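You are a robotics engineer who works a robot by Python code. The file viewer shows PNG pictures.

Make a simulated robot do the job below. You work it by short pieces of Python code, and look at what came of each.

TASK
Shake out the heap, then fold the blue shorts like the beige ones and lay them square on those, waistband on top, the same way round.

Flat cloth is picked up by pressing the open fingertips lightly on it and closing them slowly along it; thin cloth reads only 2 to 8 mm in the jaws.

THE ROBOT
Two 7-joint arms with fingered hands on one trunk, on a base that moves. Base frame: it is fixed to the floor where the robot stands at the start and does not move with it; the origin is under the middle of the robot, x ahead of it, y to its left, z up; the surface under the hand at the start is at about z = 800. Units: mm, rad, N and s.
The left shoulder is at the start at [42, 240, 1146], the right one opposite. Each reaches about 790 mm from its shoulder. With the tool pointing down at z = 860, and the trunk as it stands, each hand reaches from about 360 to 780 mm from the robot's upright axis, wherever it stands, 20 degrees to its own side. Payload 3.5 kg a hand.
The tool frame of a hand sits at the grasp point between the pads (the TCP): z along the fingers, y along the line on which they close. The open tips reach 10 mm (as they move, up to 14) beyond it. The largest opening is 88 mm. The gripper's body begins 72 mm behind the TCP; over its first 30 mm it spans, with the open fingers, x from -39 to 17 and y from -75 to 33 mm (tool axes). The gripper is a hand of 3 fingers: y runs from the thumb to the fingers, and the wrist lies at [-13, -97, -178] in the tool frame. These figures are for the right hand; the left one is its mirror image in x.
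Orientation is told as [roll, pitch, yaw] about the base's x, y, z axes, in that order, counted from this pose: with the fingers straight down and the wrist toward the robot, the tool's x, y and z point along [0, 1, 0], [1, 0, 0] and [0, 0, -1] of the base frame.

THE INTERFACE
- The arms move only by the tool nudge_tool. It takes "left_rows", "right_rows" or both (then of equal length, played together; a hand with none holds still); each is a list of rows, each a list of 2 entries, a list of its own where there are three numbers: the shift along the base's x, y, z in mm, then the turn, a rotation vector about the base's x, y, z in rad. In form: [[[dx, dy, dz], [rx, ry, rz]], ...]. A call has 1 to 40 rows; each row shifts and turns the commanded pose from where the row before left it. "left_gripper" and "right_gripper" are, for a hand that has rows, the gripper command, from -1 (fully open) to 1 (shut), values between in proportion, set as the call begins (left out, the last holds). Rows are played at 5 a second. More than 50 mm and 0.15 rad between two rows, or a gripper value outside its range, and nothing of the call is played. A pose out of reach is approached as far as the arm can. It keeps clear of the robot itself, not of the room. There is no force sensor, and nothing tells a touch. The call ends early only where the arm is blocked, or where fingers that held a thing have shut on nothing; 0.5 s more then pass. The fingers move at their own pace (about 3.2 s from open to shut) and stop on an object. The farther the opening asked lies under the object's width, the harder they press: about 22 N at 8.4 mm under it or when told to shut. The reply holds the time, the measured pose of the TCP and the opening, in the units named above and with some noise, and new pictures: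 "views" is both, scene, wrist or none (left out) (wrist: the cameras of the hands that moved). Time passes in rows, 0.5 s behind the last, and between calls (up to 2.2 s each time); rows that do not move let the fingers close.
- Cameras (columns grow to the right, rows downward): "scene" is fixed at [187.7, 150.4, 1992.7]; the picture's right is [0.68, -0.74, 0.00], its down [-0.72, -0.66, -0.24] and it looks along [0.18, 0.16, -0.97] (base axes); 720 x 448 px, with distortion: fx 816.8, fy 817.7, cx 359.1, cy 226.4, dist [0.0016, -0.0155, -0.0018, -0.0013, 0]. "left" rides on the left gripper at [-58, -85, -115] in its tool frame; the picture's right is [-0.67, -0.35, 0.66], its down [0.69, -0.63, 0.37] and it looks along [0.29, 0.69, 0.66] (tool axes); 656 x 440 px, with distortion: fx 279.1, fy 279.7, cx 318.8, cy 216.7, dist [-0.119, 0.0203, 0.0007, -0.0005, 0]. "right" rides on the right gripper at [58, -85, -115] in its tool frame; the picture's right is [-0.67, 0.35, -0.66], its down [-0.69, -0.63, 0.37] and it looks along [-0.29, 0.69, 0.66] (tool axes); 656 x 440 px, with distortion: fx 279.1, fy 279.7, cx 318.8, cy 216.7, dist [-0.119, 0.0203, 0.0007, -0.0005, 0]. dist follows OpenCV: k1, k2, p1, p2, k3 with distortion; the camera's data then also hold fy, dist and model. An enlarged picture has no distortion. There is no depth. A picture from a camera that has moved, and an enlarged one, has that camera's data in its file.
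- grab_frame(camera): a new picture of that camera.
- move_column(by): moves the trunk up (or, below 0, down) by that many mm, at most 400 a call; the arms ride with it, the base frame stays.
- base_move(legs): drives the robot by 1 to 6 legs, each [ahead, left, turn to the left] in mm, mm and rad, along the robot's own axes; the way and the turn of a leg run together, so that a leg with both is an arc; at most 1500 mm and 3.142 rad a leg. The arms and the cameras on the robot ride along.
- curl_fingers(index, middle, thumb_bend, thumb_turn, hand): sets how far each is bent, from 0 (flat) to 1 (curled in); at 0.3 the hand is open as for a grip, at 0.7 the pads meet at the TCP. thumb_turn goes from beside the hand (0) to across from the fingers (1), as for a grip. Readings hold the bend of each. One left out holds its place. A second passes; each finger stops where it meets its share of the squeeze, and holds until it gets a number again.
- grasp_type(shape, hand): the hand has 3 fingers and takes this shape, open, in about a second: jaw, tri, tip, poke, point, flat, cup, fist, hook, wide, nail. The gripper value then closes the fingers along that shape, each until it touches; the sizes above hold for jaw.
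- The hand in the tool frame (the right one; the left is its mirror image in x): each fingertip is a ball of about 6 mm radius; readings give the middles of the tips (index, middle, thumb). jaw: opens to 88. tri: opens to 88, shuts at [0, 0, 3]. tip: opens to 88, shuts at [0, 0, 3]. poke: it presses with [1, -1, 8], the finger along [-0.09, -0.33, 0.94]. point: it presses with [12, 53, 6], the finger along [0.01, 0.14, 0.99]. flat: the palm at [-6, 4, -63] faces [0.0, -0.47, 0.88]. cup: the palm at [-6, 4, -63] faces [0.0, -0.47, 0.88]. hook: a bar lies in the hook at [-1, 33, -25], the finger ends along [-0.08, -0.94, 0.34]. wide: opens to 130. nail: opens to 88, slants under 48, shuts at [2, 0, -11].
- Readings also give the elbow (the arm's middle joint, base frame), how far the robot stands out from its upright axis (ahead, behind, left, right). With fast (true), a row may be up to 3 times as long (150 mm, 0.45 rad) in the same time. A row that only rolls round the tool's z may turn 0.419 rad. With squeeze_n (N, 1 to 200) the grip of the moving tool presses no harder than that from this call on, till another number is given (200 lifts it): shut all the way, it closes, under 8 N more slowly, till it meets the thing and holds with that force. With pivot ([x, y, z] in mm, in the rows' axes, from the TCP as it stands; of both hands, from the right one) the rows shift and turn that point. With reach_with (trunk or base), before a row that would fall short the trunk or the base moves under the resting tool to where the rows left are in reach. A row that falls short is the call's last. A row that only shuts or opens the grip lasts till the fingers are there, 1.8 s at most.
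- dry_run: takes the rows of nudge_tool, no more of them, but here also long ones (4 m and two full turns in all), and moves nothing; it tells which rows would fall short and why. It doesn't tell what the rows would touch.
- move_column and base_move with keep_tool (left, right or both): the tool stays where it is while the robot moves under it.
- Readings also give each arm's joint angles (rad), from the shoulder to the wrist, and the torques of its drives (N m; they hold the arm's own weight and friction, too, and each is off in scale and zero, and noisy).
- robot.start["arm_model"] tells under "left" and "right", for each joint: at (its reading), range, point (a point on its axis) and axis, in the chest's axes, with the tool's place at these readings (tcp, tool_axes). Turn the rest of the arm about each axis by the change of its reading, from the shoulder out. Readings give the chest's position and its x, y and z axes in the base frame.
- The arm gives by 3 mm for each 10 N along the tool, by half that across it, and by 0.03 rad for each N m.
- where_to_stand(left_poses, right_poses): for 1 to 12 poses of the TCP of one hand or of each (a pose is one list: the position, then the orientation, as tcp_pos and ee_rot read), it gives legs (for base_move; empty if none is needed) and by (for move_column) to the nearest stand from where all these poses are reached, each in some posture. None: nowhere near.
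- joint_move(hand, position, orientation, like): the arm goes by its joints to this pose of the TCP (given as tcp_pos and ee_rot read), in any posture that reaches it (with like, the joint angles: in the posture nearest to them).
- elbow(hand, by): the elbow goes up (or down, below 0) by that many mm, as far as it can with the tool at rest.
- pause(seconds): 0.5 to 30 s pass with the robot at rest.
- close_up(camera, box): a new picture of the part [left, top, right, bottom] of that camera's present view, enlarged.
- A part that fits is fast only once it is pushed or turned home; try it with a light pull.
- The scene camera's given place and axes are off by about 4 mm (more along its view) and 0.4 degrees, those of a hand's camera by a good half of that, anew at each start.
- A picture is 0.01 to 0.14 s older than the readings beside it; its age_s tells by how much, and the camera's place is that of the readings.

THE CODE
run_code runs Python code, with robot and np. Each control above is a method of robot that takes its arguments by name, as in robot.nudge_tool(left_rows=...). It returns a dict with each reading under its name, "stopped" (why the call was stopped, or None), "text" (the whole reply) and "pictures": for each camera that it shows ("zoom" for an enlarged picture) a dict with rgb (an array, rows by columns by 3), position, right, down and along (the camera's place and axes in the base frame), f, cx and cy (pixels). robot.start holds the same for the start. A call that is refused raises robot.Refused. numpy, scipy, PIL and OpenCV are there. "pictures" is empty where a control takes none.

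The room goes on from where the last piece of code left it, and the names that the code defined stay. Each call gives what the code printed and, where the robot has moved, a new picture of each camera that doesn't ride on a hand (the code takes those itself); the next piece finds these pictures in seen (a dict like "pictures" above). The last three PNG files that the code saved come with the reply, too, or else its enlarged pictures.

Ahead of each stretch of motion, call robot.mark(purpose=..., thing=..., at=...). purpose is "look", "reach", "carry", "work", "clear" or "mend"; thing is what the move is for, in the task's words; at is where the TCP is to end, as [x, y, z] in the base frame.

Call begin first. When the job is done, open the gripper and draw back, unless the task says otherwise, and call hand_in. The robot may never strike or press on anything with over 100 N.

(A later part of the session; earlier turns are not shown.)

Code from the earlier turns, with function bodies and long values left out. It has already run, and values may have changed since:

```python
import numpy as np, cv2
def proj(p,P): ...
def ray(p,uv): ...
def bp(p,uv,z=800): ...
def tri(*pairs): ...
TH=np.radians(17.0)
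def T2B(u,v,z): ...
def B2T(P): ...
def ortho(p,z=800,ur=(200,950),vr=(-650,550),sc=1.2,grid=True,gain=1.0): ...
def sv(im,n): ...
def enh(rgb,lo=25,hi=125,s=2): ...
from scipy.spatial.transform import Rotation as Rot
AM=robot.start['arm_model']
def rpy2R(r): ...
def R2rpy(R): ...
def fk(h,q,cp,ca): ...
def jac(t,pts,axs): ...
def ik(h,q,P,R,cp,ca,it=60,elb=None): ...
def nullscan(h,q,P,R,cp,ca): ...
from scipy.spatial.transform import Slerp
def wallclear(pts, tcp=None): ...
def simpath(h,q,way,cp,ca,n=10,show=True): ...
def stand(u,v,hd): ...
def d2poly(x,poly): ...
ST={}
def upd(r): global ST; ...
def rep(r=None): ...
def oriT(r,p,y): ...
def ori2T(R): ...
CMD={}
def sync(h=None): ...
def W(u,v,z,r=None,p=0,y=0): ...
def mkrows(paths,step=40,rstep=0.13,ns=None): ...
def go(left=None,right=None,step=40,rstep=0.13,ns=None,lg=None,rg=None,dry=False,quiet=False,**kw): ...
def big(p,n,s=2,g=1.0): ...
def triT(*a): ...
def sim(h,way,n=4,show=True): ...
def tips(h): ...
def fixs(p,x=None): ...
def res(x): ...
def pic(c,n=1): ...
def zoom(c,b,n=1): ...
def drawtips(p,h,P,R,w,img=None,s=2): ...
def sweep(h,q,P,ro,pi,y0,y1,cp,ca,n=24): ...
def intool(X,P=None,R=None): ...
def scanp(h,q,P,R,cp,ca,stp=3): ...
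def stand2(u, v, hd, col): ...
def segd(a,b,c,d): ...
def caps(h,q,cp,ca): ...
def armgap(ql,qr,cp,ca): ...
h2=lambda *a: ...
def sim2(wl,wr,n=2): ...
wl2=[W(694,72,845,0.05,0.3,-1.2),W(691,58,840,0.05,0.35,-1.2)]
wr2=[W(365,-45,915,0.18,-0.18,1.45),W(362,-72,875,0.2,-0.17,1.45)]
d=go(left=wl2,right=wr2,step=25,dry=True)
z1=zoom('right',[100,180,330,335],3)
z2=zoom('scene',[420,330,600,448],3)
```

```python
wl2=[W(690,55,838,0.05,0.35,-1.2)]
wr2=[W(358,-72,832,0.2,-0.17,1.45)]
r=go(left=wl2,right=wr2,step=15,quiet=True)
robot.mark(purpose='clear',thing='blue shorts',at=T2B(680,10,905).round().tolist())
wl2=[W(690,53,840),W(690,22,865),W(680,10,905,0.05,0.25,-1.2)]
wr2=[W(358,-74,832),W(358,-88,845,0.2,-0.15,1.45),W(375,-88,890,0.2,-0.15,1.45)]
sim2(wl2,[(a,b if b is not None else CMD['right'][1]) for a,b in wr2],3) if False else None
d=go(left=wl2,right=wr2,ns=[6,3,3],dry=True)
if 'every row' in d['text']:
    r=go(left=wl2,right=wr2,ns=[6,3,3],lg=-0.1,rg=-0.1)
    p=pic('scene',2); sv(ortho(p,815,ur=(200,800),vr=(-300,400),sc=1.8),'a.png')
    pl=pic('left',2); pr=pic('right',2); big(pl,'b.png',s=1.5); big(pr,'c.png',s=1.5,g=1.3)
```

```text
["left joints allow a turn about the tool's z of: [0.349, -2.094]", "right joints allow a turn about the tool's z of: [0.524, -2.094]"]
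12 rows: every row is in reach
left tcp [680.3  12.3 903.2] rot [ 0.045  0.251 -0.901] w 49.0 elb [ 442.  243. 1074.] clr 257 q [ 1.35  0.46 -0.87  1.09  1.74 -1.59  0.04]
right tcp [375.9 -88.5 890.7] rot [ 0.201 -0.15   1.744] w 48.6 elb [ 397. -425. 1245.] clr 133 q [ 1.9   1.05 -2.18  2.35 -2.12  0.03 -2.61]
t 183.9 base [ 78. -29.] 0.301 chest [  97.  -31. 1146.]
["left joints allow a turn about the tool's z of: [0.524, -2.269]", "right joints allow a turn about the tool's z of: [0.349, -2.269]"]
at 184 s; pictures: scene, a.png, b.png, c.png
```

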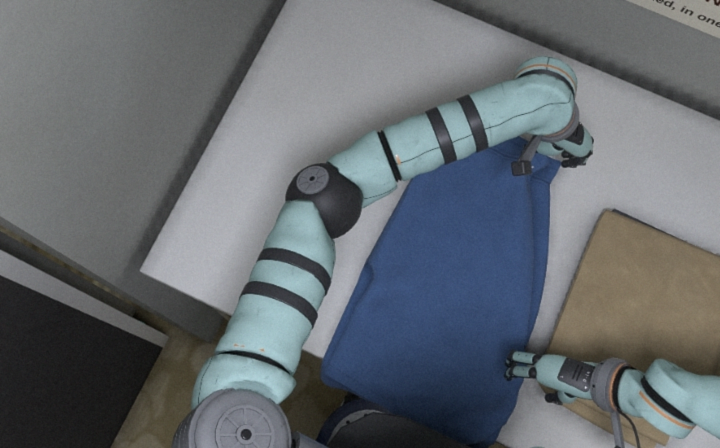

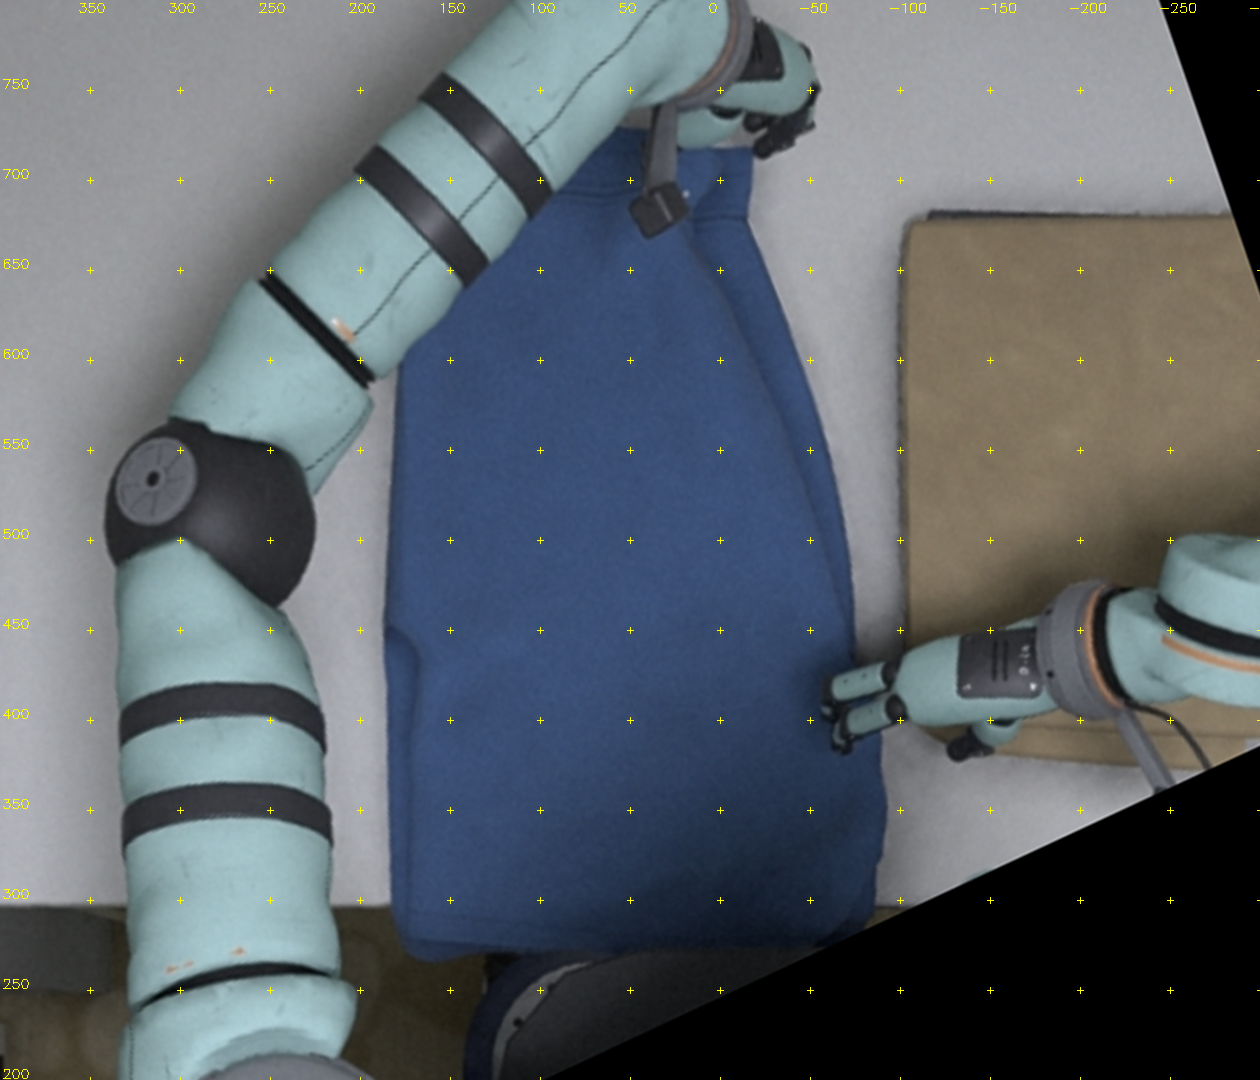

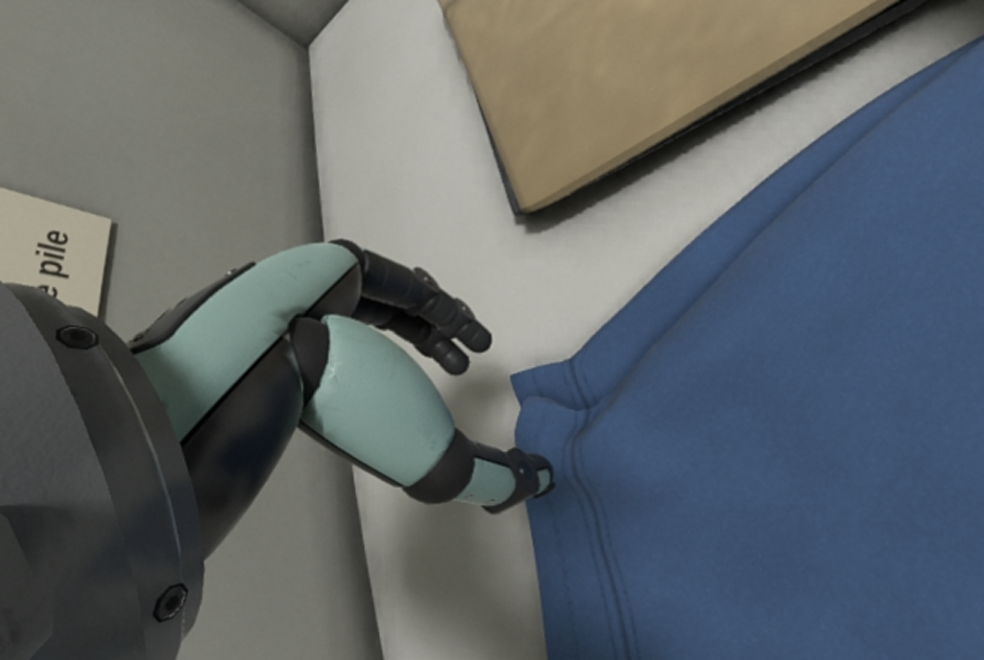

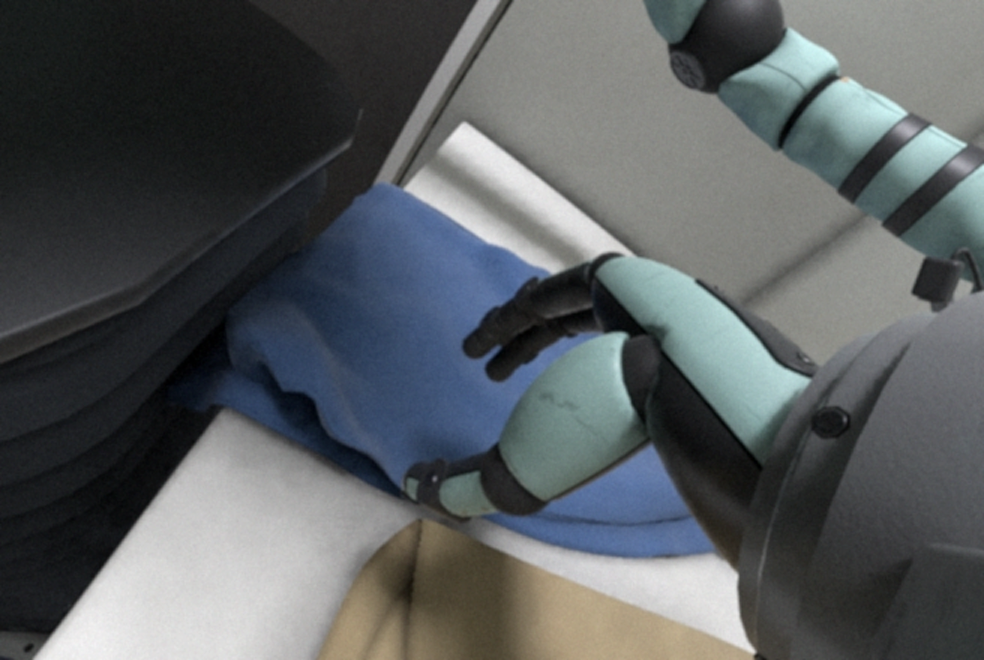

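```python
z1=zoom('left',[300,190,480,330],3); sv(enh(z1['rgb'],20,160,2),'a.png')
z2=zoom('right',[100,180,330,360],3); sv(enh(z2['rgb'],10,130,2),'b.png')
z3=zoom('scene',[470,110,610,230],3); sv(enh(z3['rgb'],20,150,2),'c.png')
```

```text
at 184 s; pictures: a.png, b.png, c.png
```

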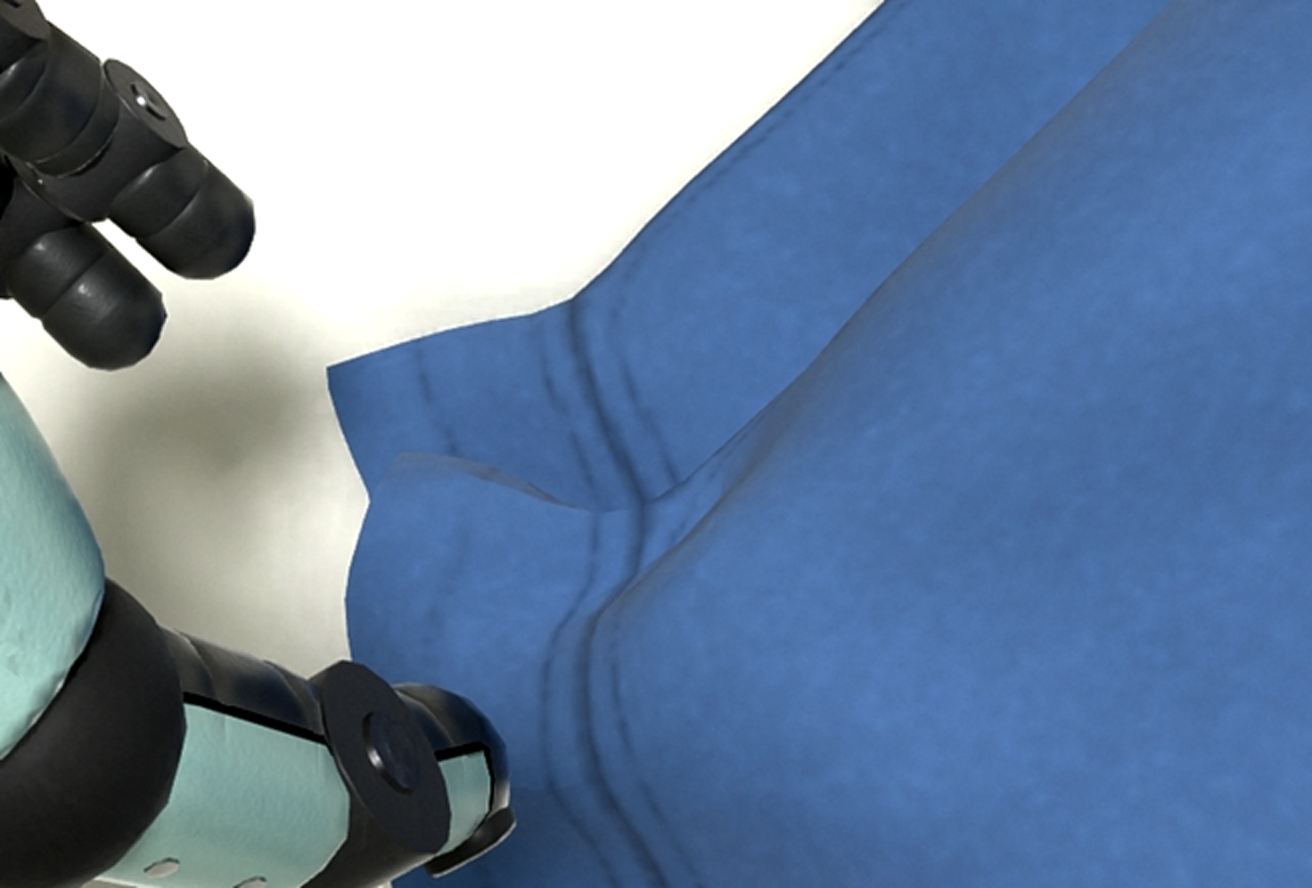

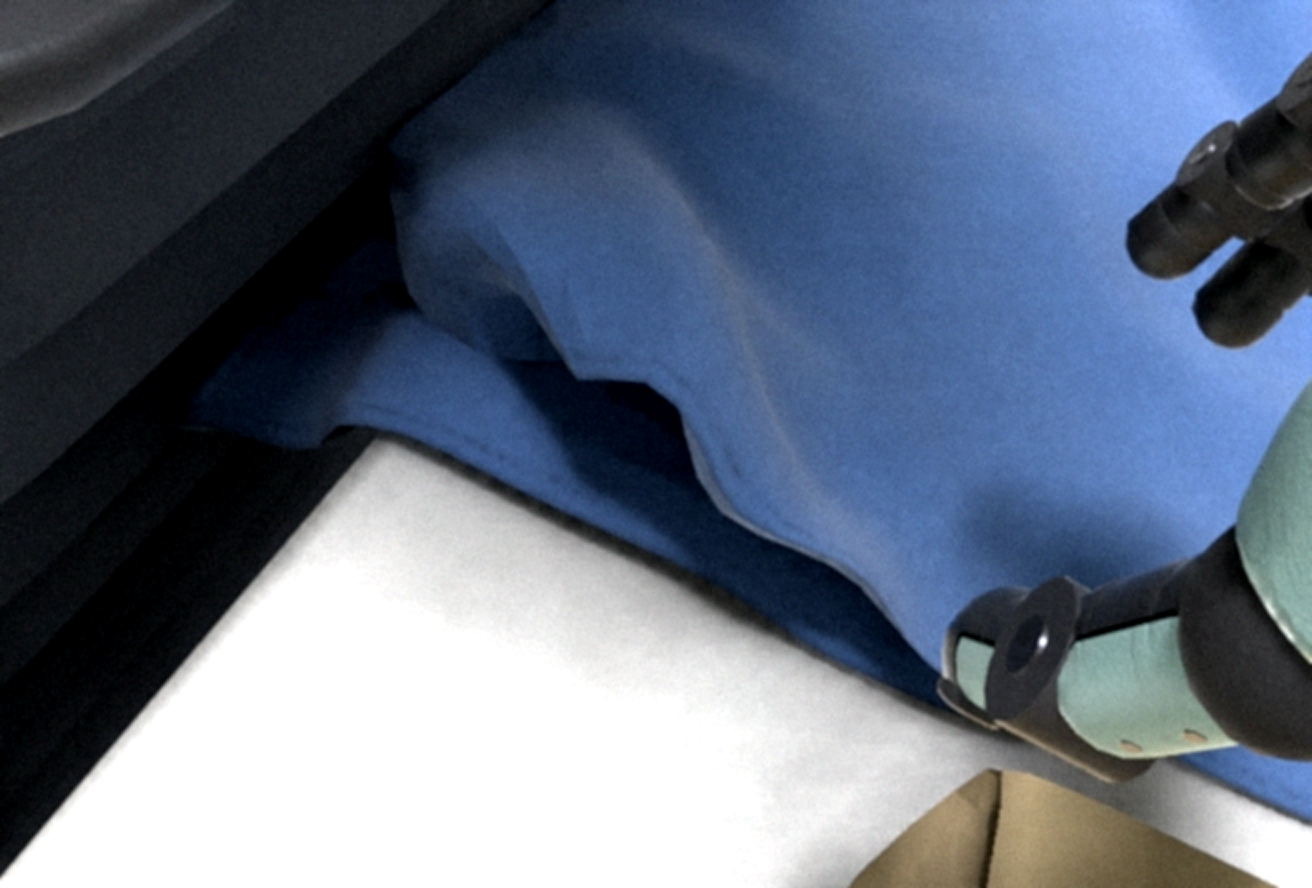

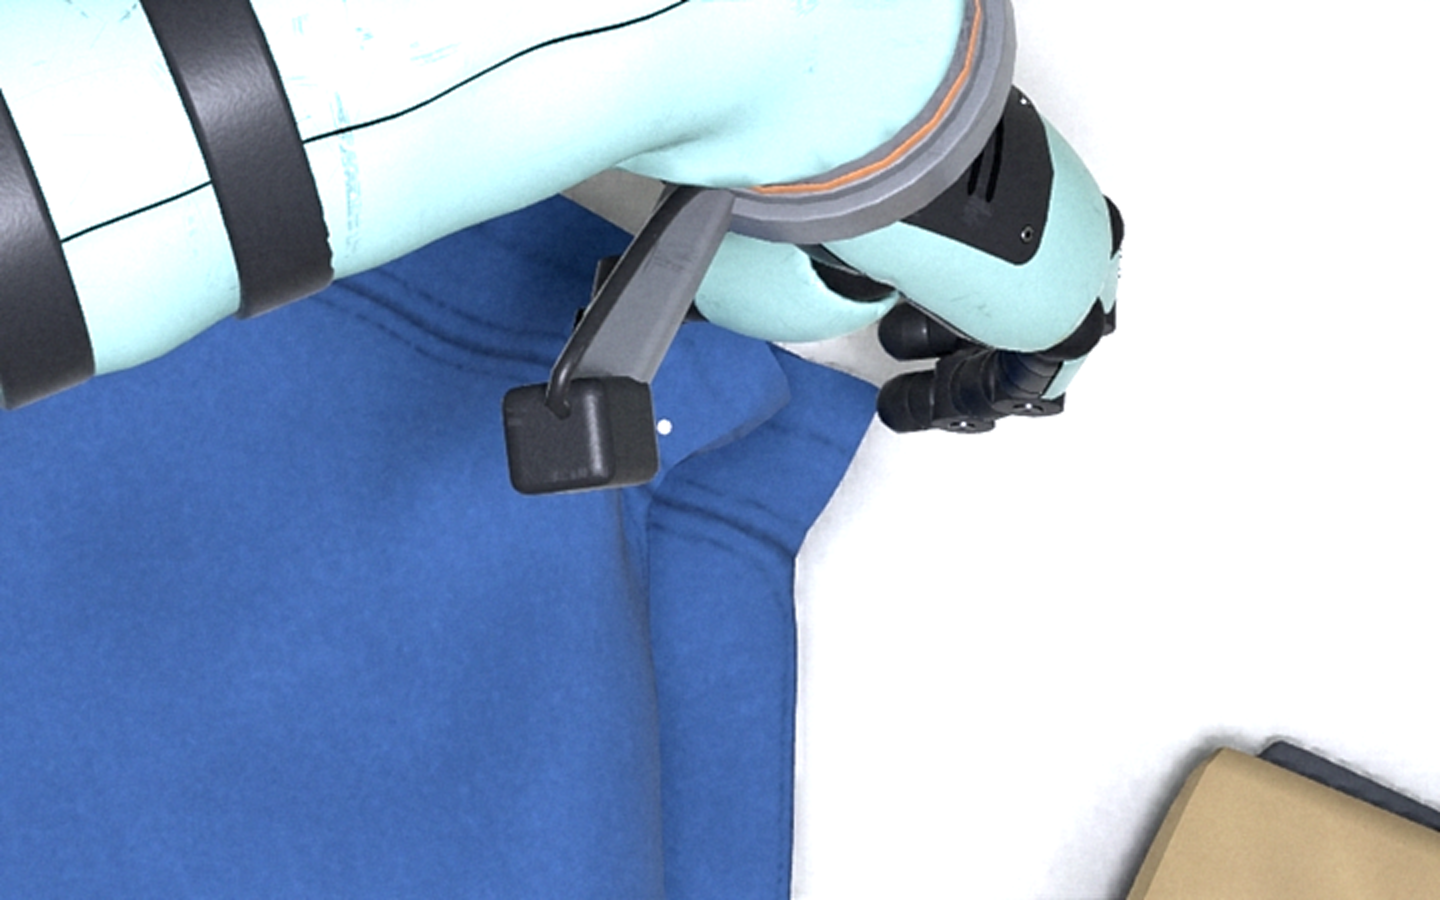

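```python
print([ (k,ST[k]) for k in ST if 'stands' in k or 'trunk' in k])
def chestclear(pts,cp,ca):
    ca=np.array(ca); best=1e9
    ch=[pts[3],pts[4],pts[5],pts[6]]
    for a,b in zip(ch[:-1],ch[1:]):
        for t in np.linspace(0,1,6):
            x=ca@(a+(b-a)*t-cp)
            d=np.array([max(0,x[0]-160),max(0,abs(x[1])-150),max(0,x[2]-110)])
            best=min(best,np.linalg.norm(d))
    return best
def relW(w,b2,b1):
    # pose w (as seen with the base at b2) -> the same pose relative to the base at b1
    Rz=Rot.from_euler('z',b1[2]-b2[2]).as_matrix()
    P=Rz@(w[0]-T2B(b2[0],b2[1],0))+T2B(b1[0],b1[1],0)
    return (P,Rz@w[1])
def run(ql,qr,wl,wr,cp,ca,n=4,show=False):
    lim={h:np.array(AM[h]['range']) for h in ('left','right')}
    m=dict(wall=1e9,gap=1e9,chest=1e9,err=0,lim=9)
    q={'left':np.array(ql),'right':np.array(qr)}
    for a,b in zip(wl,wr):
        st={h:fk(h,q[h],cp,ca)[:2] for h in q}
        for s in np.linspace(0,1,n+1)[1:]:
            pt={}
            for h,w in (('left',a),('right',b)):
                R=Slerp([0,1],Rot.from_matrix(np.array([st[h][1],w[1]])))(s).as_matrix()
                q[h],e,pts=ik(h,q[h],st[h][0]+(w[0]-st[h][0])*s,R,cp,ca,30); pt[h]=pts
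                m['err']=max(m['err'],e); m['wall']=min(m['wall'],wallclear(pts)); m['chest']=min(m['chest'],chestclear(pts,cp,ca))
                m['lim']=min(m['lim'],(q[h]-lim[h][:,0]).min(),(lim[h][:,1]-q[h]).min())
            g=armgap(q['left'],q['right'],cp,ca); m['gap']=min(m['gap'],g)
        if show: print(' elb',np.round(B2T(pt['left'][3])),np.round(B2T(pt['right'][3])),'wall',round(wallclear(pt['left'])),round(wallclear(pt['right'])),'gap',round(g),'ch',round(chestclear(pt['left'],cp,ca)),round(chestclear(pt['right'],cp,ca)),np.round(q['left'],1),np.round(q['right'],1))
    return q['left'],q['right'],{k:round(float(v),2) for k,v in m.items()}
cp,ca=np.array(ST['chest position']),np.array(ST['chest axes'])
print(stand2(78,-29,0,0),cp,ca)
for yl in (0.8,1.1,-0.9,-1.4):
  for yr in (1.4,1.1):
    ql,qr,m=run(ST['left_joint angles'],ST['right_joint angles'],[W(560,120,900,0,0,(yl-1.2)/2),W(462,165,870,0,0,yl),W(462,165,812,0,0,yl)],[W(420,-70,890,0.1,-0.05,yr),W(455,-55,860,0,0,yr),W(455,-55,812,0,0,yr)],cp,ca,show=True)
    print(yl,yr,m)
```

```text
[('trunk travel left (down, up)', [-223.0, 231.0]), ('stands out', [640.0, 250.0, 350.0, 470.0])]
(array([ 9.55025122e+01, -1.12701279e+00,  1.14650000e+03]), array([[ 0.94647541,  0.28936657, -0.14300801],
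       [-0.2923717 ,  0.95630476,  0.        ],
       [ 0.13675924,  0.0418115 ,  0.98972153]])) [ 1.0170e+02 -1.1000e+00  1.1461e+03] [[ 9.459e-01  2.901e-01 -1.455e-01]
 [-2.932e-01  9.561e-01  4.000e-04]
 [ 1.392e-01  4.230e-02  9.894e-01]]
 elb [ 349.  412. 1050.] [ 416. -397. 1248.] wall 86 163 gap 102 ch 216 184 [ 1.   1.  -0.9  2.2  1.2 -1.6  1.6] [ 1.9  0.9 -2.1  2.2 -2.1  0.2 -2.6]
 elb [ 411.  364. 1173.] [ 433. -374. 1220.] wall 134 186 gap 67 ch 141 204 [ 1.6  1.  -1.8  2.4  1.6 -2.1  3. ] [ 1.8  0.8 -2.   2.1 -2.3  0.3 -2.6]
 elb [ 372.  387. 1049.] [ 439. -375. 1171.] wall 111 185 gap 62 ch 149 212 [ 1.1  0.9 -1.4  2.3  1.5 -2.4  3. ] [ 1.7  0.8 -2.   2.  -2.4  0.4 -2.6]
0.8 1.4 {'wall': 85.92, 'gap': 62.24, 'chest': 140.57, 'err': 0.35, 'lim': 0.0}
 elb [ 349.  412. 1050.] [ 403. -443. 1172.] wall 86 117 gap 104 ch 216 151 [ 1.   1.  -0.9  2.2  1.2 -1.6  1.6] [ 1.6  1.  -1.7  2.4 -2.5  0.7 -2.4]
 elb [ 411.  364. 1173.] [ 425. -407. 1160.] wall 134 153 gap 71 ch 141 178 [ 1.6  1.  -1.8  2.4  1.6 -2.1  3. ] [ 1.6  0.9 -1.7  2.2 -2.6  0.8 -2.4]
 elb [ 372.  387. 1049.] [ 425. -403. 1120.] wall 111 157 gap 67 ch 149 185 [ 1.1  0.9 -1.4  2.3  1.5 -2.4  3. ] [ 1.5  0.8 -1.8  2.1 -2.7  0.8 -2.4]
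0.8 1.1 {'wall': 85.92, 'gap': 66.72, 'chest': 140.57, 'err': 0.35, 'lim': 0.0}
 elb [ 359.  404. 1053.] [ 416. -397. 1248.] wall 94 163 gap 92 ch 211 184 [ 1.   1.  -0.9  2.2  1.2 -1.8  1.8] [ 1.9  0.9 -2.1  2.2 -2.1  0.2 -2.6]
 elb [ 424.  218. 1305.] [ 433. -374. 1220.] wall 280 186 gap 53 ch 162 204 [ 2.2  0.6 -2.4  2.3  1.7 -1.3  3. ] [ 1.8  0.8 -2.   2.1 -2.3  0.3 -2.6]
 elb [ 433.  145. 1273.] [ 439. -375. 1171.] wall 314 185 gap 46 ch 167 212 [ 2.2  0.3 -2.6  2.2  1.6 -1.   3. ] [ 1.7  0.8 -2.   2.  -2.4  0.4 -2.6]
1.1 1.4 {'wall': 94.3, 'gap': 42.32, 'chest': 155.68, 'err': 0.54, 'lim': 0.0}
 elb [ 359.  404. 1053.] [ 403. -443. 1172.] wall 94 117 gap 95 ch 211 151 [ 1.   1.  -0.9  2.2  1.2 -1.8  1.8] [ 1.6  1.  -1.7  2.4 -2.5  0.7 -2.4]
 elb [ 424.  218. 1305.] [ 425. -407. 1160.] wall 280 153 gap 57 ch 162 178 [ 2.2  0.6 -2.4  2.3  1.7 -1.3  3. ] [ 1.6  0.9 -1.7  2.2 -2.6  0.8 -2.4]
 elb [ 433.  145. 1273.] [ 425. -403. 1120.] wall 314 157 gap 50 ch 167 185 [ 2.2  0.3 -2.6  2.2  1.6 -1.   3. ] [ 1.5  0.8 -1.8  2.1 -2.7  0.8 -2.4]
1.1 1.1 {'wall': 94.3, 'gap': 46.2, 'chest': 151.4, 'err': 0.54, 'lim': 0.0}
 elb [ 331.  419. 1032.] [ 416. -397. 1248.] wall 79 163 gap 155 ch 274 184 [ 0.8  1.  -0.7  1.9  1.7 -1.3  0.2] [ 1.9  0.9 -2.1  2.2 -2.1  0.2 -2.6]
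 elb [ 237.  476. 1042.] [ 433. -374. 1220.] wall 28 186 gap 116 ch 210 204 [ 0.5  1.2 -0.5  2.3  1.4 -1.2  0.4] [ 1.8  0.8 -2.   2.1 -2.3  0.3 -2.6]
 elb [ 222.  464. 1005.] [ 439. -375. 1171.] wall 47 185 gap 115 ch 217 212 [ 0.4  1.1 -0.6  2.2  1.3 -1.1  0.3] [ 1.7  0.8 -2.   2.  -2.4  0.4 -2.6]
-0.9 1.4 {'wall': 28.37, 'gap': 115.34, 'chest': 167.6, 'err': 0.0, 'lim': 0.18}
 elb [ 331.  419. 1032.] [ 403. -443. 1172.] wall 79 117 gap 150 ch 274 151 [ 0.8  1.  -0.7  1.9  1.7 -1.3  0.2] [ 1.6  1.  -1.7  2.4 -2.5  0.7 -2.4]
 elb [ 237.  476. 1042.] [ 425. -407. 1160.] wall 28 153 gap 118 ch 210 178 [ 0.5  1.2 -0.5  2.3  1.4 -1.2  0.4] [ 1.6  0.9 -1.7  2.2 -2.6  0.8 -2.4]
 elb [ 222.  464. 1005.] [ 425. -403. 1120.] wall 47 157 gap 118 ch 217 185 [ 0.4  1.1 -0.6  2.2  1.3 -1.1  0.3] [ 1.5  0.8 -1.8  2.1 -2.7  0.8 -2.4]
-0.9 1.1 {'wall': 28.37, 'gap': 116.64, 'chest': 151.4, 'err': 0.0, 'lim': 0.14}
 elb [ 339.  409. 1028.] [ 416. -397. 1248.] wall 89 163 gap 145 ch 288 184 [ 0.9  0.9 -0.6  1.8  1.9 -1.4 -0.1] [ 1.9  0.9 -2.1  2.2 -2.1  0.2 -2.6]
 elb [ 254.  464. 1029.] [ 433. -374. 1220.] wall 34 186 gap 106 ch 249 204 [ 0.5  1.1 -0.5  2.1  1.9 -1.3 -0.2] [ 1.8  0.8 -2.   2.1 -2.3  0.3 -2.6]
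 elb [242. 452. 994.] [ 439. -375. 1171.] wall 48 185 gap 105 ch 257 212 [ 0.4  1.  -0.5  2.   1.8 -1.3 -0.3] [ 1.7  0.8 -2.   2.  -2.4  0.4 -2.6]
-1.4 1.4 {'wall': 33.64, 'gap': 104.75, 'chest': 167.6, 'err': 0.0, 'lim': 0.18}
 elb [ 339.  409. 1028.] [ 403. -443. 1172.] wall 89 117 gap 141 ch 288 151 [ 0.9  0.9 -0.6  1.8  1.9 -1.4 -0.1] [ 1.6  1.  -1.7  2.4 -2.5  0.7 -2.4]
 elb [ 254.  464. 1029.] [ 425. -407. 1160.] wall 34 153 gap 109 ch 249 178 [ 0.5  1.1 -0.5  2.1  1.9 -1.3 -0.2] [ 1.6  0.9 -1.7  2.2 -2.6  0.8 -2.4]
 elb [242. 452. 994.] [ 425. -403. 1120.] wall 48 157 gap 109 ch 257 185 [ 0.4  1.  -0.5  2.   1.8 -1.3 -0.3] [ 1.5  0.8 -1.8  2.1 -2.7  0.8 -2.4]
-1.4 1.1 {'wall': 33.64, 'gap': 105.88, 'chest': 151.4, 'err': 0.0, 'lim': 0.14}
at 184 s; pictures: none, as the robot has not moved
```

```python
import itertools,time
cp0,ca0=np.array(ST['chest position']),np.array(ST['chest axes']); b0=(78,-29,0.0)
def stand3(b,col=0):
    c1,a1=stand2(b[0],b[1],b[2],col); 
    return c1+Rot.from_euler('z',TH+b[2]).apply([6,0,0]),a1
LIM={h:np.array(AM[h]['range']) for h in ('left','right')}
def run1(h,q,ws,cp,ca,n=3,show=False):
    m=dict(wall=1e9,chest=1e9,err=0,lim=9); q=np.array(q); qs=[]
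    for w in ws:
        st=fk(h,q,cp,ca)[:2]
        sl=Slerp([0,1],Rot.from_matrix(np.array([st[1],w[1]])))
        for s in np.linspace(0,1,n+1)[1:]:
            q,e,pts=ik(h,q,st[0]+(w[0]-st[0])*s,sl(s).as_matrix(),cp,ca,20)
            m['err']=max(m['err'],e); m['wall']=min(m['wall'],wallclear(pts)); m['chest']=min(m['chest'],chestclear(pts,cp,ca))
            m['lim']=min(m['lim'],(q-LIM[h][:,0]).min(),(LIM[h][:,1]-q).min())
        qs.append(q.copy())
        if show: print('  ',h,np.round(B2T(w[0])),'elb',np.round(B2T(pts[3])),'wall',round(wallclear(pts)),'ch',round(chestclear(pts,cp,ca)),'e',round(e,3),np.round(q,2))
    return qs,{k:round(float(v),2) for k,v in m.items()}
t0=time.time()
ql0=np.array(ST['left_joint angles']); qr0=np.array(ST['right_joint angles'])
for b1 in [(78,-29,0),(20,-29,0),(20,-100,0),(60,-100,0),(20,-100,0.2),(0,-60,-0.2)]:
    c1,a1=stand3(b1)
    print('b1',b1)
    for yl,pl_ in [(0.8,0),(0.6,0),(0.8,-0.25),(-1.0,0),(-1.3,0),(-1.3,0.2)]:
        qs,m=run1('left',ql0,[W(560,120,900,0,0,(yl-1.2)/2),W(462,165,870,0,pl_,yl),W(462,165,812,0,pl_,yl)],c1,a1)
        pts=fk('left',qs[-1],c1,a1)[2]
        print('   L',yl,pl_,m,np.round(B2T(pts[3])),np.round(qs[-1],1))
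    for yr in (1.4,1.0):
        qs,m=run1('right',qr0,[W(455,-55,860,0,0,yr),W(455,-55,812,0,0,yr)],c1,a1)
        pts=fk('right',qs[-1],c1,a1)[2]
        print('   R',yr,m,np.round(B2T(pts[3])),np.round(qs[-1],1))
print(time.time()-t0)
```

```text
b1 (78, -29, 0)
   L 0.8 0 {'wall': 85.33, 'chest': 140.4, 'err': 0.37, 'lim': 0.0} [ 387.  382. 1071.] [ 1.2  0.9 -1.5  2.3  1.5 -2.3  3. ]
   L 0.6 0 {'wall': 79.32, 'chest': 129.27, 'err': 0.11, 'lim': 0.0} [ 329.  404. 1003.] [ 0.8  0.9 -1.2  2.3  1.3 -2.4  2.9]
   L 0.8 -0.25 {'wall': 85.33, 'chest': 118.88, 'err': 0.75, 'lim': 0.0} [ 456.  208. 1206.] [ 1.9  0.5 -2.3  2.2  1.6 -1.9  3. ]
   L -1.0 0 {'wall': 26.45, 'chest': 218.62, 'err': 0.0, 'lim': 0.23} [ 226.  464. 1004.] [ 0.4  1.1 -0.6  2.2  1.4 -1.1  0.2]
   L -1.3 0 {'wall': 29.32, 'chest': 242.54, 'err': 0.0, 'lim': 0.33} [237. 456. 997.] [ 0.4  1.1 -0.6  2.1  1.7 -1.2 -0.2]
   L -1.3 0.2 {'wall': 40.64, 'chest': 234.09, 'err': 0.0, 'lim': 0.33} [ 276.  448. 1012.] [ 0.6  1.1 -0.7  2.1  1.6 -1.4  0. ]
   R 1.4 {'wall': 146.34, 'chest': 176.05, 'err': 0.0, 'lim': 0.23} [ 437. -377. 1168.] [ 1.7  0.8 -2.   2.  -2.4  0.4 -2.6]
   R 1.0 {'wall': 113.94, 'chest': 161.9, 'err': 0.0, 'lim': 0.05} [ 420. -405. 1107.] [ 1.4  0.8 -1.7  2.2 -2.8  0.9 -2.3]
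b1 (20, -29, 0)
   L 0.8 0 {'wall': 104.88, 'chest': 194.04, 'err': 0.14, 'lim': 0.0} [ 311.  379. 1028.] [ 1.   0.9 -1.2  2.1  1.4 -2.4  3. ]
   L 0.6 0 {'wall': 96.4, 'chest': 184.0, 'err': 0.0, 'lim': 0.21} [277. 391. 993.] [ 0.8  0.9 -1.   2.1  1.2 -2.3  2.6]
   L 0.8 -0.25 {'wall': 106.52, 'chest': 174.02, 'err': 0.49, 'lim': 0.0} [ 364.  333. 1092.] [ 1.4  0.8 -1.7  2.1  1.5 -2.4  3. ]
   L -1.0 0 {'wall': 56.04, 'chest': 252.36, 'err': 0.0, 'lim': 0.44} [205. 444. 996.] [ 0.5  1.  -0.6  2.   1.5 -1.1  0.1]
   L -1.3 0 {'wall': 57.97, 'chest': 251.16, 'err': 0.0, 'lim': 0.56} [218. 433. 989.] [ 0.6  1.  -0.6  1.9  1.8 -1.3 -0.3]
   L -1.3 0.2 {'wall': 63.59, 'chest': 251.16, 'err': 0.0, 'lim': 0.56} [ 250.  424. 1008.] [ 0.7  1.  -0.7  1.9  1.7 -1.4 -0.1]
   R 1.4 {'wall': 170.41, 'chest': 195.12, 'err': 0.0, 'lim': 0.2} [ 391. -316. 1218.] [ 1.9  0.6 -2.3  1.8 -2.  -0.  -2.6]
   R 1.0 {'wall': 125.04, 'chest': 180.94, 'err': 0.0, 'lim': 0.24} [ 373. -391. 1130.] [ 1.5  0.8 -1.8  2.  -2.6  0.7 -2.4]
b1 (20, -100, 0)
   L 0.8 0 {'wall': 129.29, 'chest': 204.37, 'err': 0.0, 'lim': 0.18} [ 249.  357. 1012.] [ 0.7  1.  -0.9  2.1  1.2 -2.2  2.7]
   L 0.6 0 {'wall': 120.45, 'chest': 199.55, 'err': 0.0, 'lim': 0.25} [ 232.  369. 1014.] [ 0.7  1.1 -0.9  2.2  1.1 -2.   2.4]
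   L 0.8 -0.25 {'wall': 129.54, 'chest': 172.32, 'err': 0.04, 'lim': 0.0} [240. 337. 975.] [ 0.7  0.9 -1.   2.1  1.  -2.5  2.9]
   L -1.0 0 {'wall': 110.41, 'chest': 259.83, 'err': 0.0, 'lim': 0.52} [ 172.  397. 1014.] [ 0.4  1.1 -0.5  1.9  1.7 -1.1 -0.2]
   L -1.3 0 {'wall': 112.03, 'chest': 258.6, 'err': 0.0, 'lim': 0.64} [ 190.  386. 1005.] [ 0.5  1.1 -0.5  1.8  1.9 -1.3 -0.5]
   L -1.3 0.2 {'wall': 109.68, 'chest': 258.6, 'err': 0.0, 'lim': 0.61} [ 217.  382. 1022.] [ 0.6  1.1 -0.6  1.8  1.8 -1.4 -0.3]
   R 1.4 {'wall': 107.41, 'chest': 179.95, 'err': 0.0, 'lim': 0.24} [ 398. -332. 1208.] [ 1.9  0.5 -2.2  1.7 -1.9  0.1 -2.6]
   R 1.0 {'wall': 68.08, 'chest': 180.18, 'err': 0.0, 'lim': 0.27} [ 392. -400. 1117.] [ 1.5  0.6 -1.7  1.8 -2.6  0.8 -2.4]
b1 (60, -100, 0)
   L 0.8 0 {'wall': 115.21, 'chest': 166.54, 'err': 0.0, 'lim': 0.02} [ 273.  368. 1012.] [ 0.7  1.  -1.   2.3  1.3 -2.3  2.8]
   L 0.6 0 {'wall': 108.03, 'chest': 163.14, 'err': 0.0, 'lim': 0.1} [ 253.  380. 1014.] [ 0.6  1.1 -0.9  2.3  1.1 -2.1  2.5]
   L 0.8 -0.25 {'wall': 116.31, 'chest': 136.81, 'err': 0.45, 'lim': 0.0} [258. 345. 966.] [ 0.6  0.9 -1.   2.3  1.1 -2.7  3. ]
   L -1.0 0 {'wall': 94.17, 'chest': 263.93, 'err': 0.0, 'lim': 0.37} [ 183.  411. 1026.] [ 0.3  1.2 -0.4  2.   1.6 -1.  -0.1]
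   L -1.3 0 {'wall': 96.07, 'chest': 262.75, 'err': 0.0, 'lim': 0.49} [ 198.  402. 1014.] [ 0.3  1.1 -0.4  1.9  1.9 -1.2 -0.5]
   L -1.3 0.2 {'wall': 91.25, 'chest': 262.75, 'err': 0.0, 'lim': 0.45} [ 230.  398. 1030.] [ 0.5  1.2 -0.6  2.   1.8 -1.4 -0.2]
   R 1.4 {'wall': 90.37, 'chest': 181.26, 'err': 0.0, 'lim': 0.28} [ 438. -381. 1164.] [ 1.7  0.6 -1.9  1.8 -2.2  0.4 -2.6]
   R 1.0 {'wall': 61.96, 'chest': 166.99, 'err': 0.0, 'lim': 0.12} [ 428. -407. 1103.] [ 1.5  0.6 -1.7  2.  -2.7  0.9 -2.3]
b1 (20, -100, 0.2)
   L 0.8 0 {'wall': 149.93, 'chest': 217.14, 'err': 0.0, 'lim': 0.34} [218. 338. 990.] [ 0.9  0.7 -1.   1.9  1.2 -2.2  2.5]
   L 0.6 0 {'wall': 142.42, 'chest': 213.98, 'err': 0.0, 'lim': 0.43} [203. 351. 992.] [ 0.9  0.8 -1.   2.   1.  -2.   2.2]
   L 0.8 -0.25 {'wall': 150.17, 'chest': 184.0, 'err': 0.0, 'lim': 0.21} [203. 318. 956.] [ 0.8  0.7 -1.   2.   0.9 -2.4  2.6]
   L -1.0 0 {'wall': 131.35, 'chest': 243.0, 'err': 0.0, 'lim': 0.69} [159. 373. 984.] [ 0.7  0.9 -0.6  1.7  1.7 -1.3 -0.2]
   L -1.3 0 {'wall': 134.42, 'chest': 241.7, 'err': 0.0, 'lim': 0.82} [179. 361. 983.] [ 0.7  0.8 -0.6  1.6  1.9 -1.5 -0.5]
   L -1.3 0.2 {'wall': 134.61, 'chest': 241.7, 'err': 0.0, 'lim': 0.81} [ 203.  358. 1001.] [ 0.8  0.8 -0.7  1.6  1.8 -1.6 -0.3]
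   R 1.4 {'wall': 146.47, 'chest': 188.67, 'err': 0.0, 'lim': 0.27} [ 440. -375. 1171.] [ 1.7  0.8 -2.   1.9 -2.3  0.4 -2.5]
   R 1.0 {'wall': 111.39, 'chest': 174.58, 'err': 0.0, 'lim': 0.1} [ 431. -402. 1114.] [ 1.4  0.9 -1.7  2.  -2.8  0.9 -2.2]
b1 (0, -60, -0.2)
   L 0.8 0 {'wall': 107.83, 'chest': 197.43, 'err': 0.04, 'lim': 0.0} [ 296.  374. 1033.] [ 0.7  1.1 -0.9  2.2  1.3 -2.3  2.9]
   L 0.6 0 {'wall': 100.3, 'chest': 192.47, 'err': 0.0, 'lim': 0.16} [ 278.  388. 1033.] [ 0.6  1.2 -0.9  2.2  1.1 -2.1  2.6]
   L 0.8 -0.25 {'wall': 108.82, 'chest': 169.0, 'err': 0.47, 'lim': 0.0} [253. 342. 947.] [ 0.4  0.9 -0.7  2.2  1.1 -2.8  3. ]
   L -1.0 0 {'wall': 71.55, 'chest': 271.19, 'err': 0.0, 'lim': 0.41} [ 204.  433. 1051.] [ 0.2  1.3 -0.4  2.   1.6 -0.9 -0.1]
   L -1.3 0 {'wall': 73.54, 'chest': 270.05, 'err': 0.0, 'lim': 0.52} [ 214.  423. 1034.] [ 0.2  1.2 -0.3  1.9  1.9 -1.1 -0.5]
   L -1.3 0.2 {'wall': 75.33, 'chest': 270.05, 'err': 0.0, 'lim': 0.5} [ 246.  414. 1049.] [ 0.4  1.3 -0.5  1.9  1.8 -1.3 -0.2]
   R 1.4 {'wall': 122.96, 'chest': 151.17, 'err': 0.0, 'lim': 0.08} [ 321. -251. 1226.] [ 2.1  0.1 -2.5  1.4 -2.  -0.4 -2.1]
   R 1.0 {'wall': 72.34, 'chest': 190.21, 'err': 0.0, 'lim': 0.33} [ 326. -369. 1144.] [ 1.7  0.4 -1.8  1.6 -2.2  0.5 -2.6]
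0.7996840476989746
at 184 s; pictures: none, as the robot has not moved
```

```python
def lerpW(a,b,s,z=None):
    R=Slerp([0,1],Rot.from_matrix(np.array([a[1],b[1]])))(s).as_matrix(); P=a[0]+(b[0]-a[0])*s
    if z is not None: P=np.r_[P[:2],z]
    return (P,R)
def chain(b1,b2,yl,yle,yr,yre,show=False,pm=(0,0)):
    c1,a1=stand3(b1); c2,a2=stand3(b2); out={}; Q={}
    for h,q0,pre,S,M,E in (('left',ql0,[W(560,120,900,0,0,(yl-1.2)/2),W(462,165,870,0,0,yl)],W(462,165,812,0,0,yl),W(655,-380,1105,0,pm[0],yle),W(655,-120,845,0,0,yle)),
                         ('right',qr0,[W(455,-55,860,0,0,yr)],W(455,-55,812,0,0,yr),W(435,-380,1105,0,pm[1],yre),W(435,-120,845,0,0,yre))):
        Mp=relW(M,b2,b1)
        qs,m1=run1(h,q0,pre+[S,lerpW(S,Mp,0.15,930),lerpW(S,Mp,0.55,1060),Mp],c1,a1,show=show)
        w=1e9
        for s in (0.25,0.5,0.75,1):
            c,a=stand3(np.array(b1)+(np.array(b2)-b1)*s); w=min(w,wallclear(fk(h,qs[-1],c,a)[2]))
        qs2,m2=run1(h,qs[-1],[M,lerpW(M,E,0.5),E],c2,a2,show=show)
        out[h]=dict(wall=min(m1['wall'],m2['wall'],w),chest=min(m1['chest'],m2['chest']),err=max(m1['err'],m2['err']),lim=min(m1['lim'],m2['lim']))
        Q[h]=(qs[-4:],qs2)
    g=min([armgap(a,b,c1,a1) for a,b in zip(Q['left'][0],Q['right'][0])]+[armgap(a,b,c2,a2) for a,b in zip(Q['left'][1],Q['right'][1])])
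    return out,g
res=[]
t0=time.time()
for b1 in [(20,-100,0.1),(40,-90,0.2)]:
  for b2 in itertools.product((20,70),(-220,-150,-80,0),(-0.1,-0.35,-0.6,-0.8)):
    for yl,yle in ((0.8,-0.75),(-1.1,-2.4)):
        o,g=chain(b1,b2,yl,yle,1.3,-0.2)
        sc=min(min(o[h]['wall'] for h in o)/90,min(o[h]['chest'] for h in o)/120,min(o[h]['lim'] for h in o)/0.15,g/60)-10*max(o[h]['err'] for h in o)
        res.append((sc,b1,b2,yl,o,g))
res.sort(key=lambda x:-x[0])
for x in res[:16]: print(round(x[0],2),x[1:4],{h:{k:round(v,2) for k,v in x[4][h].items()} for h in x[4]},round(x[5]))
print(time.time()-t0)
```

```text
0.97 ((40, -90, 0.2), (20, 0, -0.8), 0.8) {'left': {'wall': 136.64, 'chest': 200.84, 'err': 0.0, 'lim': 0.21}, 'right': {'wall': 136.21, 'chest': 138.25, 'err': 0.0, 'lim': 0.23}} 58
0.92 ((20, -100, 0.1), (20, 0, -0.8), 0.8) {'left': {'wall': 138.48, 'chest': 211.35, 'err': 0.0, 'lim': 0.25}, 'right': {'wall': 113.78, 'chest': 121.35, 'err': 0.0, 'lim': 0.19}} 55
0.87 ((40, -90, 0.2), (20, -80, -0.6), 0.8) {'left': {'wall': 136.64, 'chest': 200.84, 'err': 0.0, 'lim': 0.21}, 'right': {'wall': np.float64(83.94), 'chest': 116.87, 'err': 0.0, 'lim': 0.23}} 52
0.86 ((20, -100, 0.1), (70, 0, -0.8), 0.8) {'left': {'wall': 138.48, 'chest': 211.35, 'err': 0.0, 'lim': 0.25}, 'right': {'wall': 113.78, 'chest': 103.79, 'err': 0.0, 'lim': 0.25}} 55
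0.86 ((40, -90, 0.2), (70, 0, -0.8), 0.8) {'left': {'wall': 136.64, 'chest': 200.84, 'err': 0.0, 'lim': 0.21}, 'right': {'wall': np.float64(116.07), 'chest': 103.78, 'err': 0.0, 'lim': 0.23}} 58
0.81 ((20, -100, 0.1), (20, -80, -0.6), 0.8) {'left': {'wall': 138.48, 'chest': 211.35, 'err': 0.0, 'lim': 0.25}, 'right': {'wall': np.float64(96.46), 'chest': 116.88, 'err': 0.0, 'lim': 0.28}} 49
0.81 ((20, -100, 0.1), (70, 0, -0.6), 0.8) {'left': {'wall': 138.48, 'chest': 193.85, 'err': 0.0, 'lim': 0.25}, 'right': {'wall': np.float64(82.58), 'chest': 120.73, 'err': 0.0, 'lim': 0.2}} 49
0.8 ((40, -90, 0.2), (70, 0, -0.6), 0.8) {'left': {'wall': 136.64, 'chest': 193.75, 'err': 0.0, 'lim': 0.21}, 'right': {'wall': np.float64(72.02), 'chest': 120.72, 'err': 0.0, 'lim': 0.14}} 52
0.77 ((40, -90, 0.2), (20, -80, -0.8), 0.8) {'left': {'wall': 126.46, 'chest': 200.84, 'err': 0.0, 'lim': 0.21}, 'right': {'wall': np.float64(116.71), 'chest': 92.09, 'err': 0.0, 'lim': 0.14}} 58
0.73 ((20, -100, 0.1), (20, -150, -0.6), 0.8) {'left': {'wall': 138.48, 'chest': 211.35, 'err': 0.0, 'lim': 0.25}, 'right': {'wall': 78.56, 'chest': 88.86, 'err': 0.0, 'lim': 0.11}} 49
0.73 ((20, -100, 0.1), (20, -80, -0.8), 0.8) {'left': {'wall': 137.03, 'chest': 211.35, 'err': 0.0, 'lim': 0.25}, 'right': {'wall': 113.78, 'chest': 88.74, 'err': 0.0, 'lim': 0.11}} 55
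0.64 ((40, -90, 0.2), (20, -150, -0.6), 0.8) {'left': {'wall': 136.53, 'chest': 200.84, 'err': 0.0, 'lim': 0.21}, 'right': {'wall': np.float64(57.59), 'chest': 90.56, 'err': 0.0, 'lim': 0.13}} 52
0.63 ((20, -100, 0.1), (70, -80, -0.6), 0.8) {'left': {'wall': 138.48, 'chest': 211.35, 'err': 0.0, 'lim': 0.25}, 'right': {'wall': np.float64(67.47), 'chest': 76.02, 'err': 0.0, 'lim': 0.28}} 49
0.63 ((40, -90, 0.2), (70, -80, -0.6), 0.8) {'left': {'wall': 136.64, 'chest': 200.84, 'err': 0.0, 'lim': 0.21}, 'right': {'wall': np.float64(62.2), 'chest': 76.02, 'err': 0.0, 'lim': 0.23}} 52
0.47 ((20, -100, 0.1), (20, -150, -0.35), 0.8) {'left': {'wall': 138.48, 'chest': 202.19, 'err': 0.0, 'lim': 0.25}, 'right': {'wall': np.float64(42.19), 'chest': 121.65, 'err': 0.0, 'lim': 0.28}} 38
0.42 ((20, -100, 0.1), (70, -80, -0.8), 0.8) {'left': {'wall': 138.48, 'chest': 211.35, 'err': 0.0, 'lim': 0.25}, 'right': {'wall': np.float64(107.64), 'chest': 50.59, 'err': 0.0, 'lim': 0.18}} 55
15.99714207649231
at 184 s; pictures: none, as the robot has not moved
```

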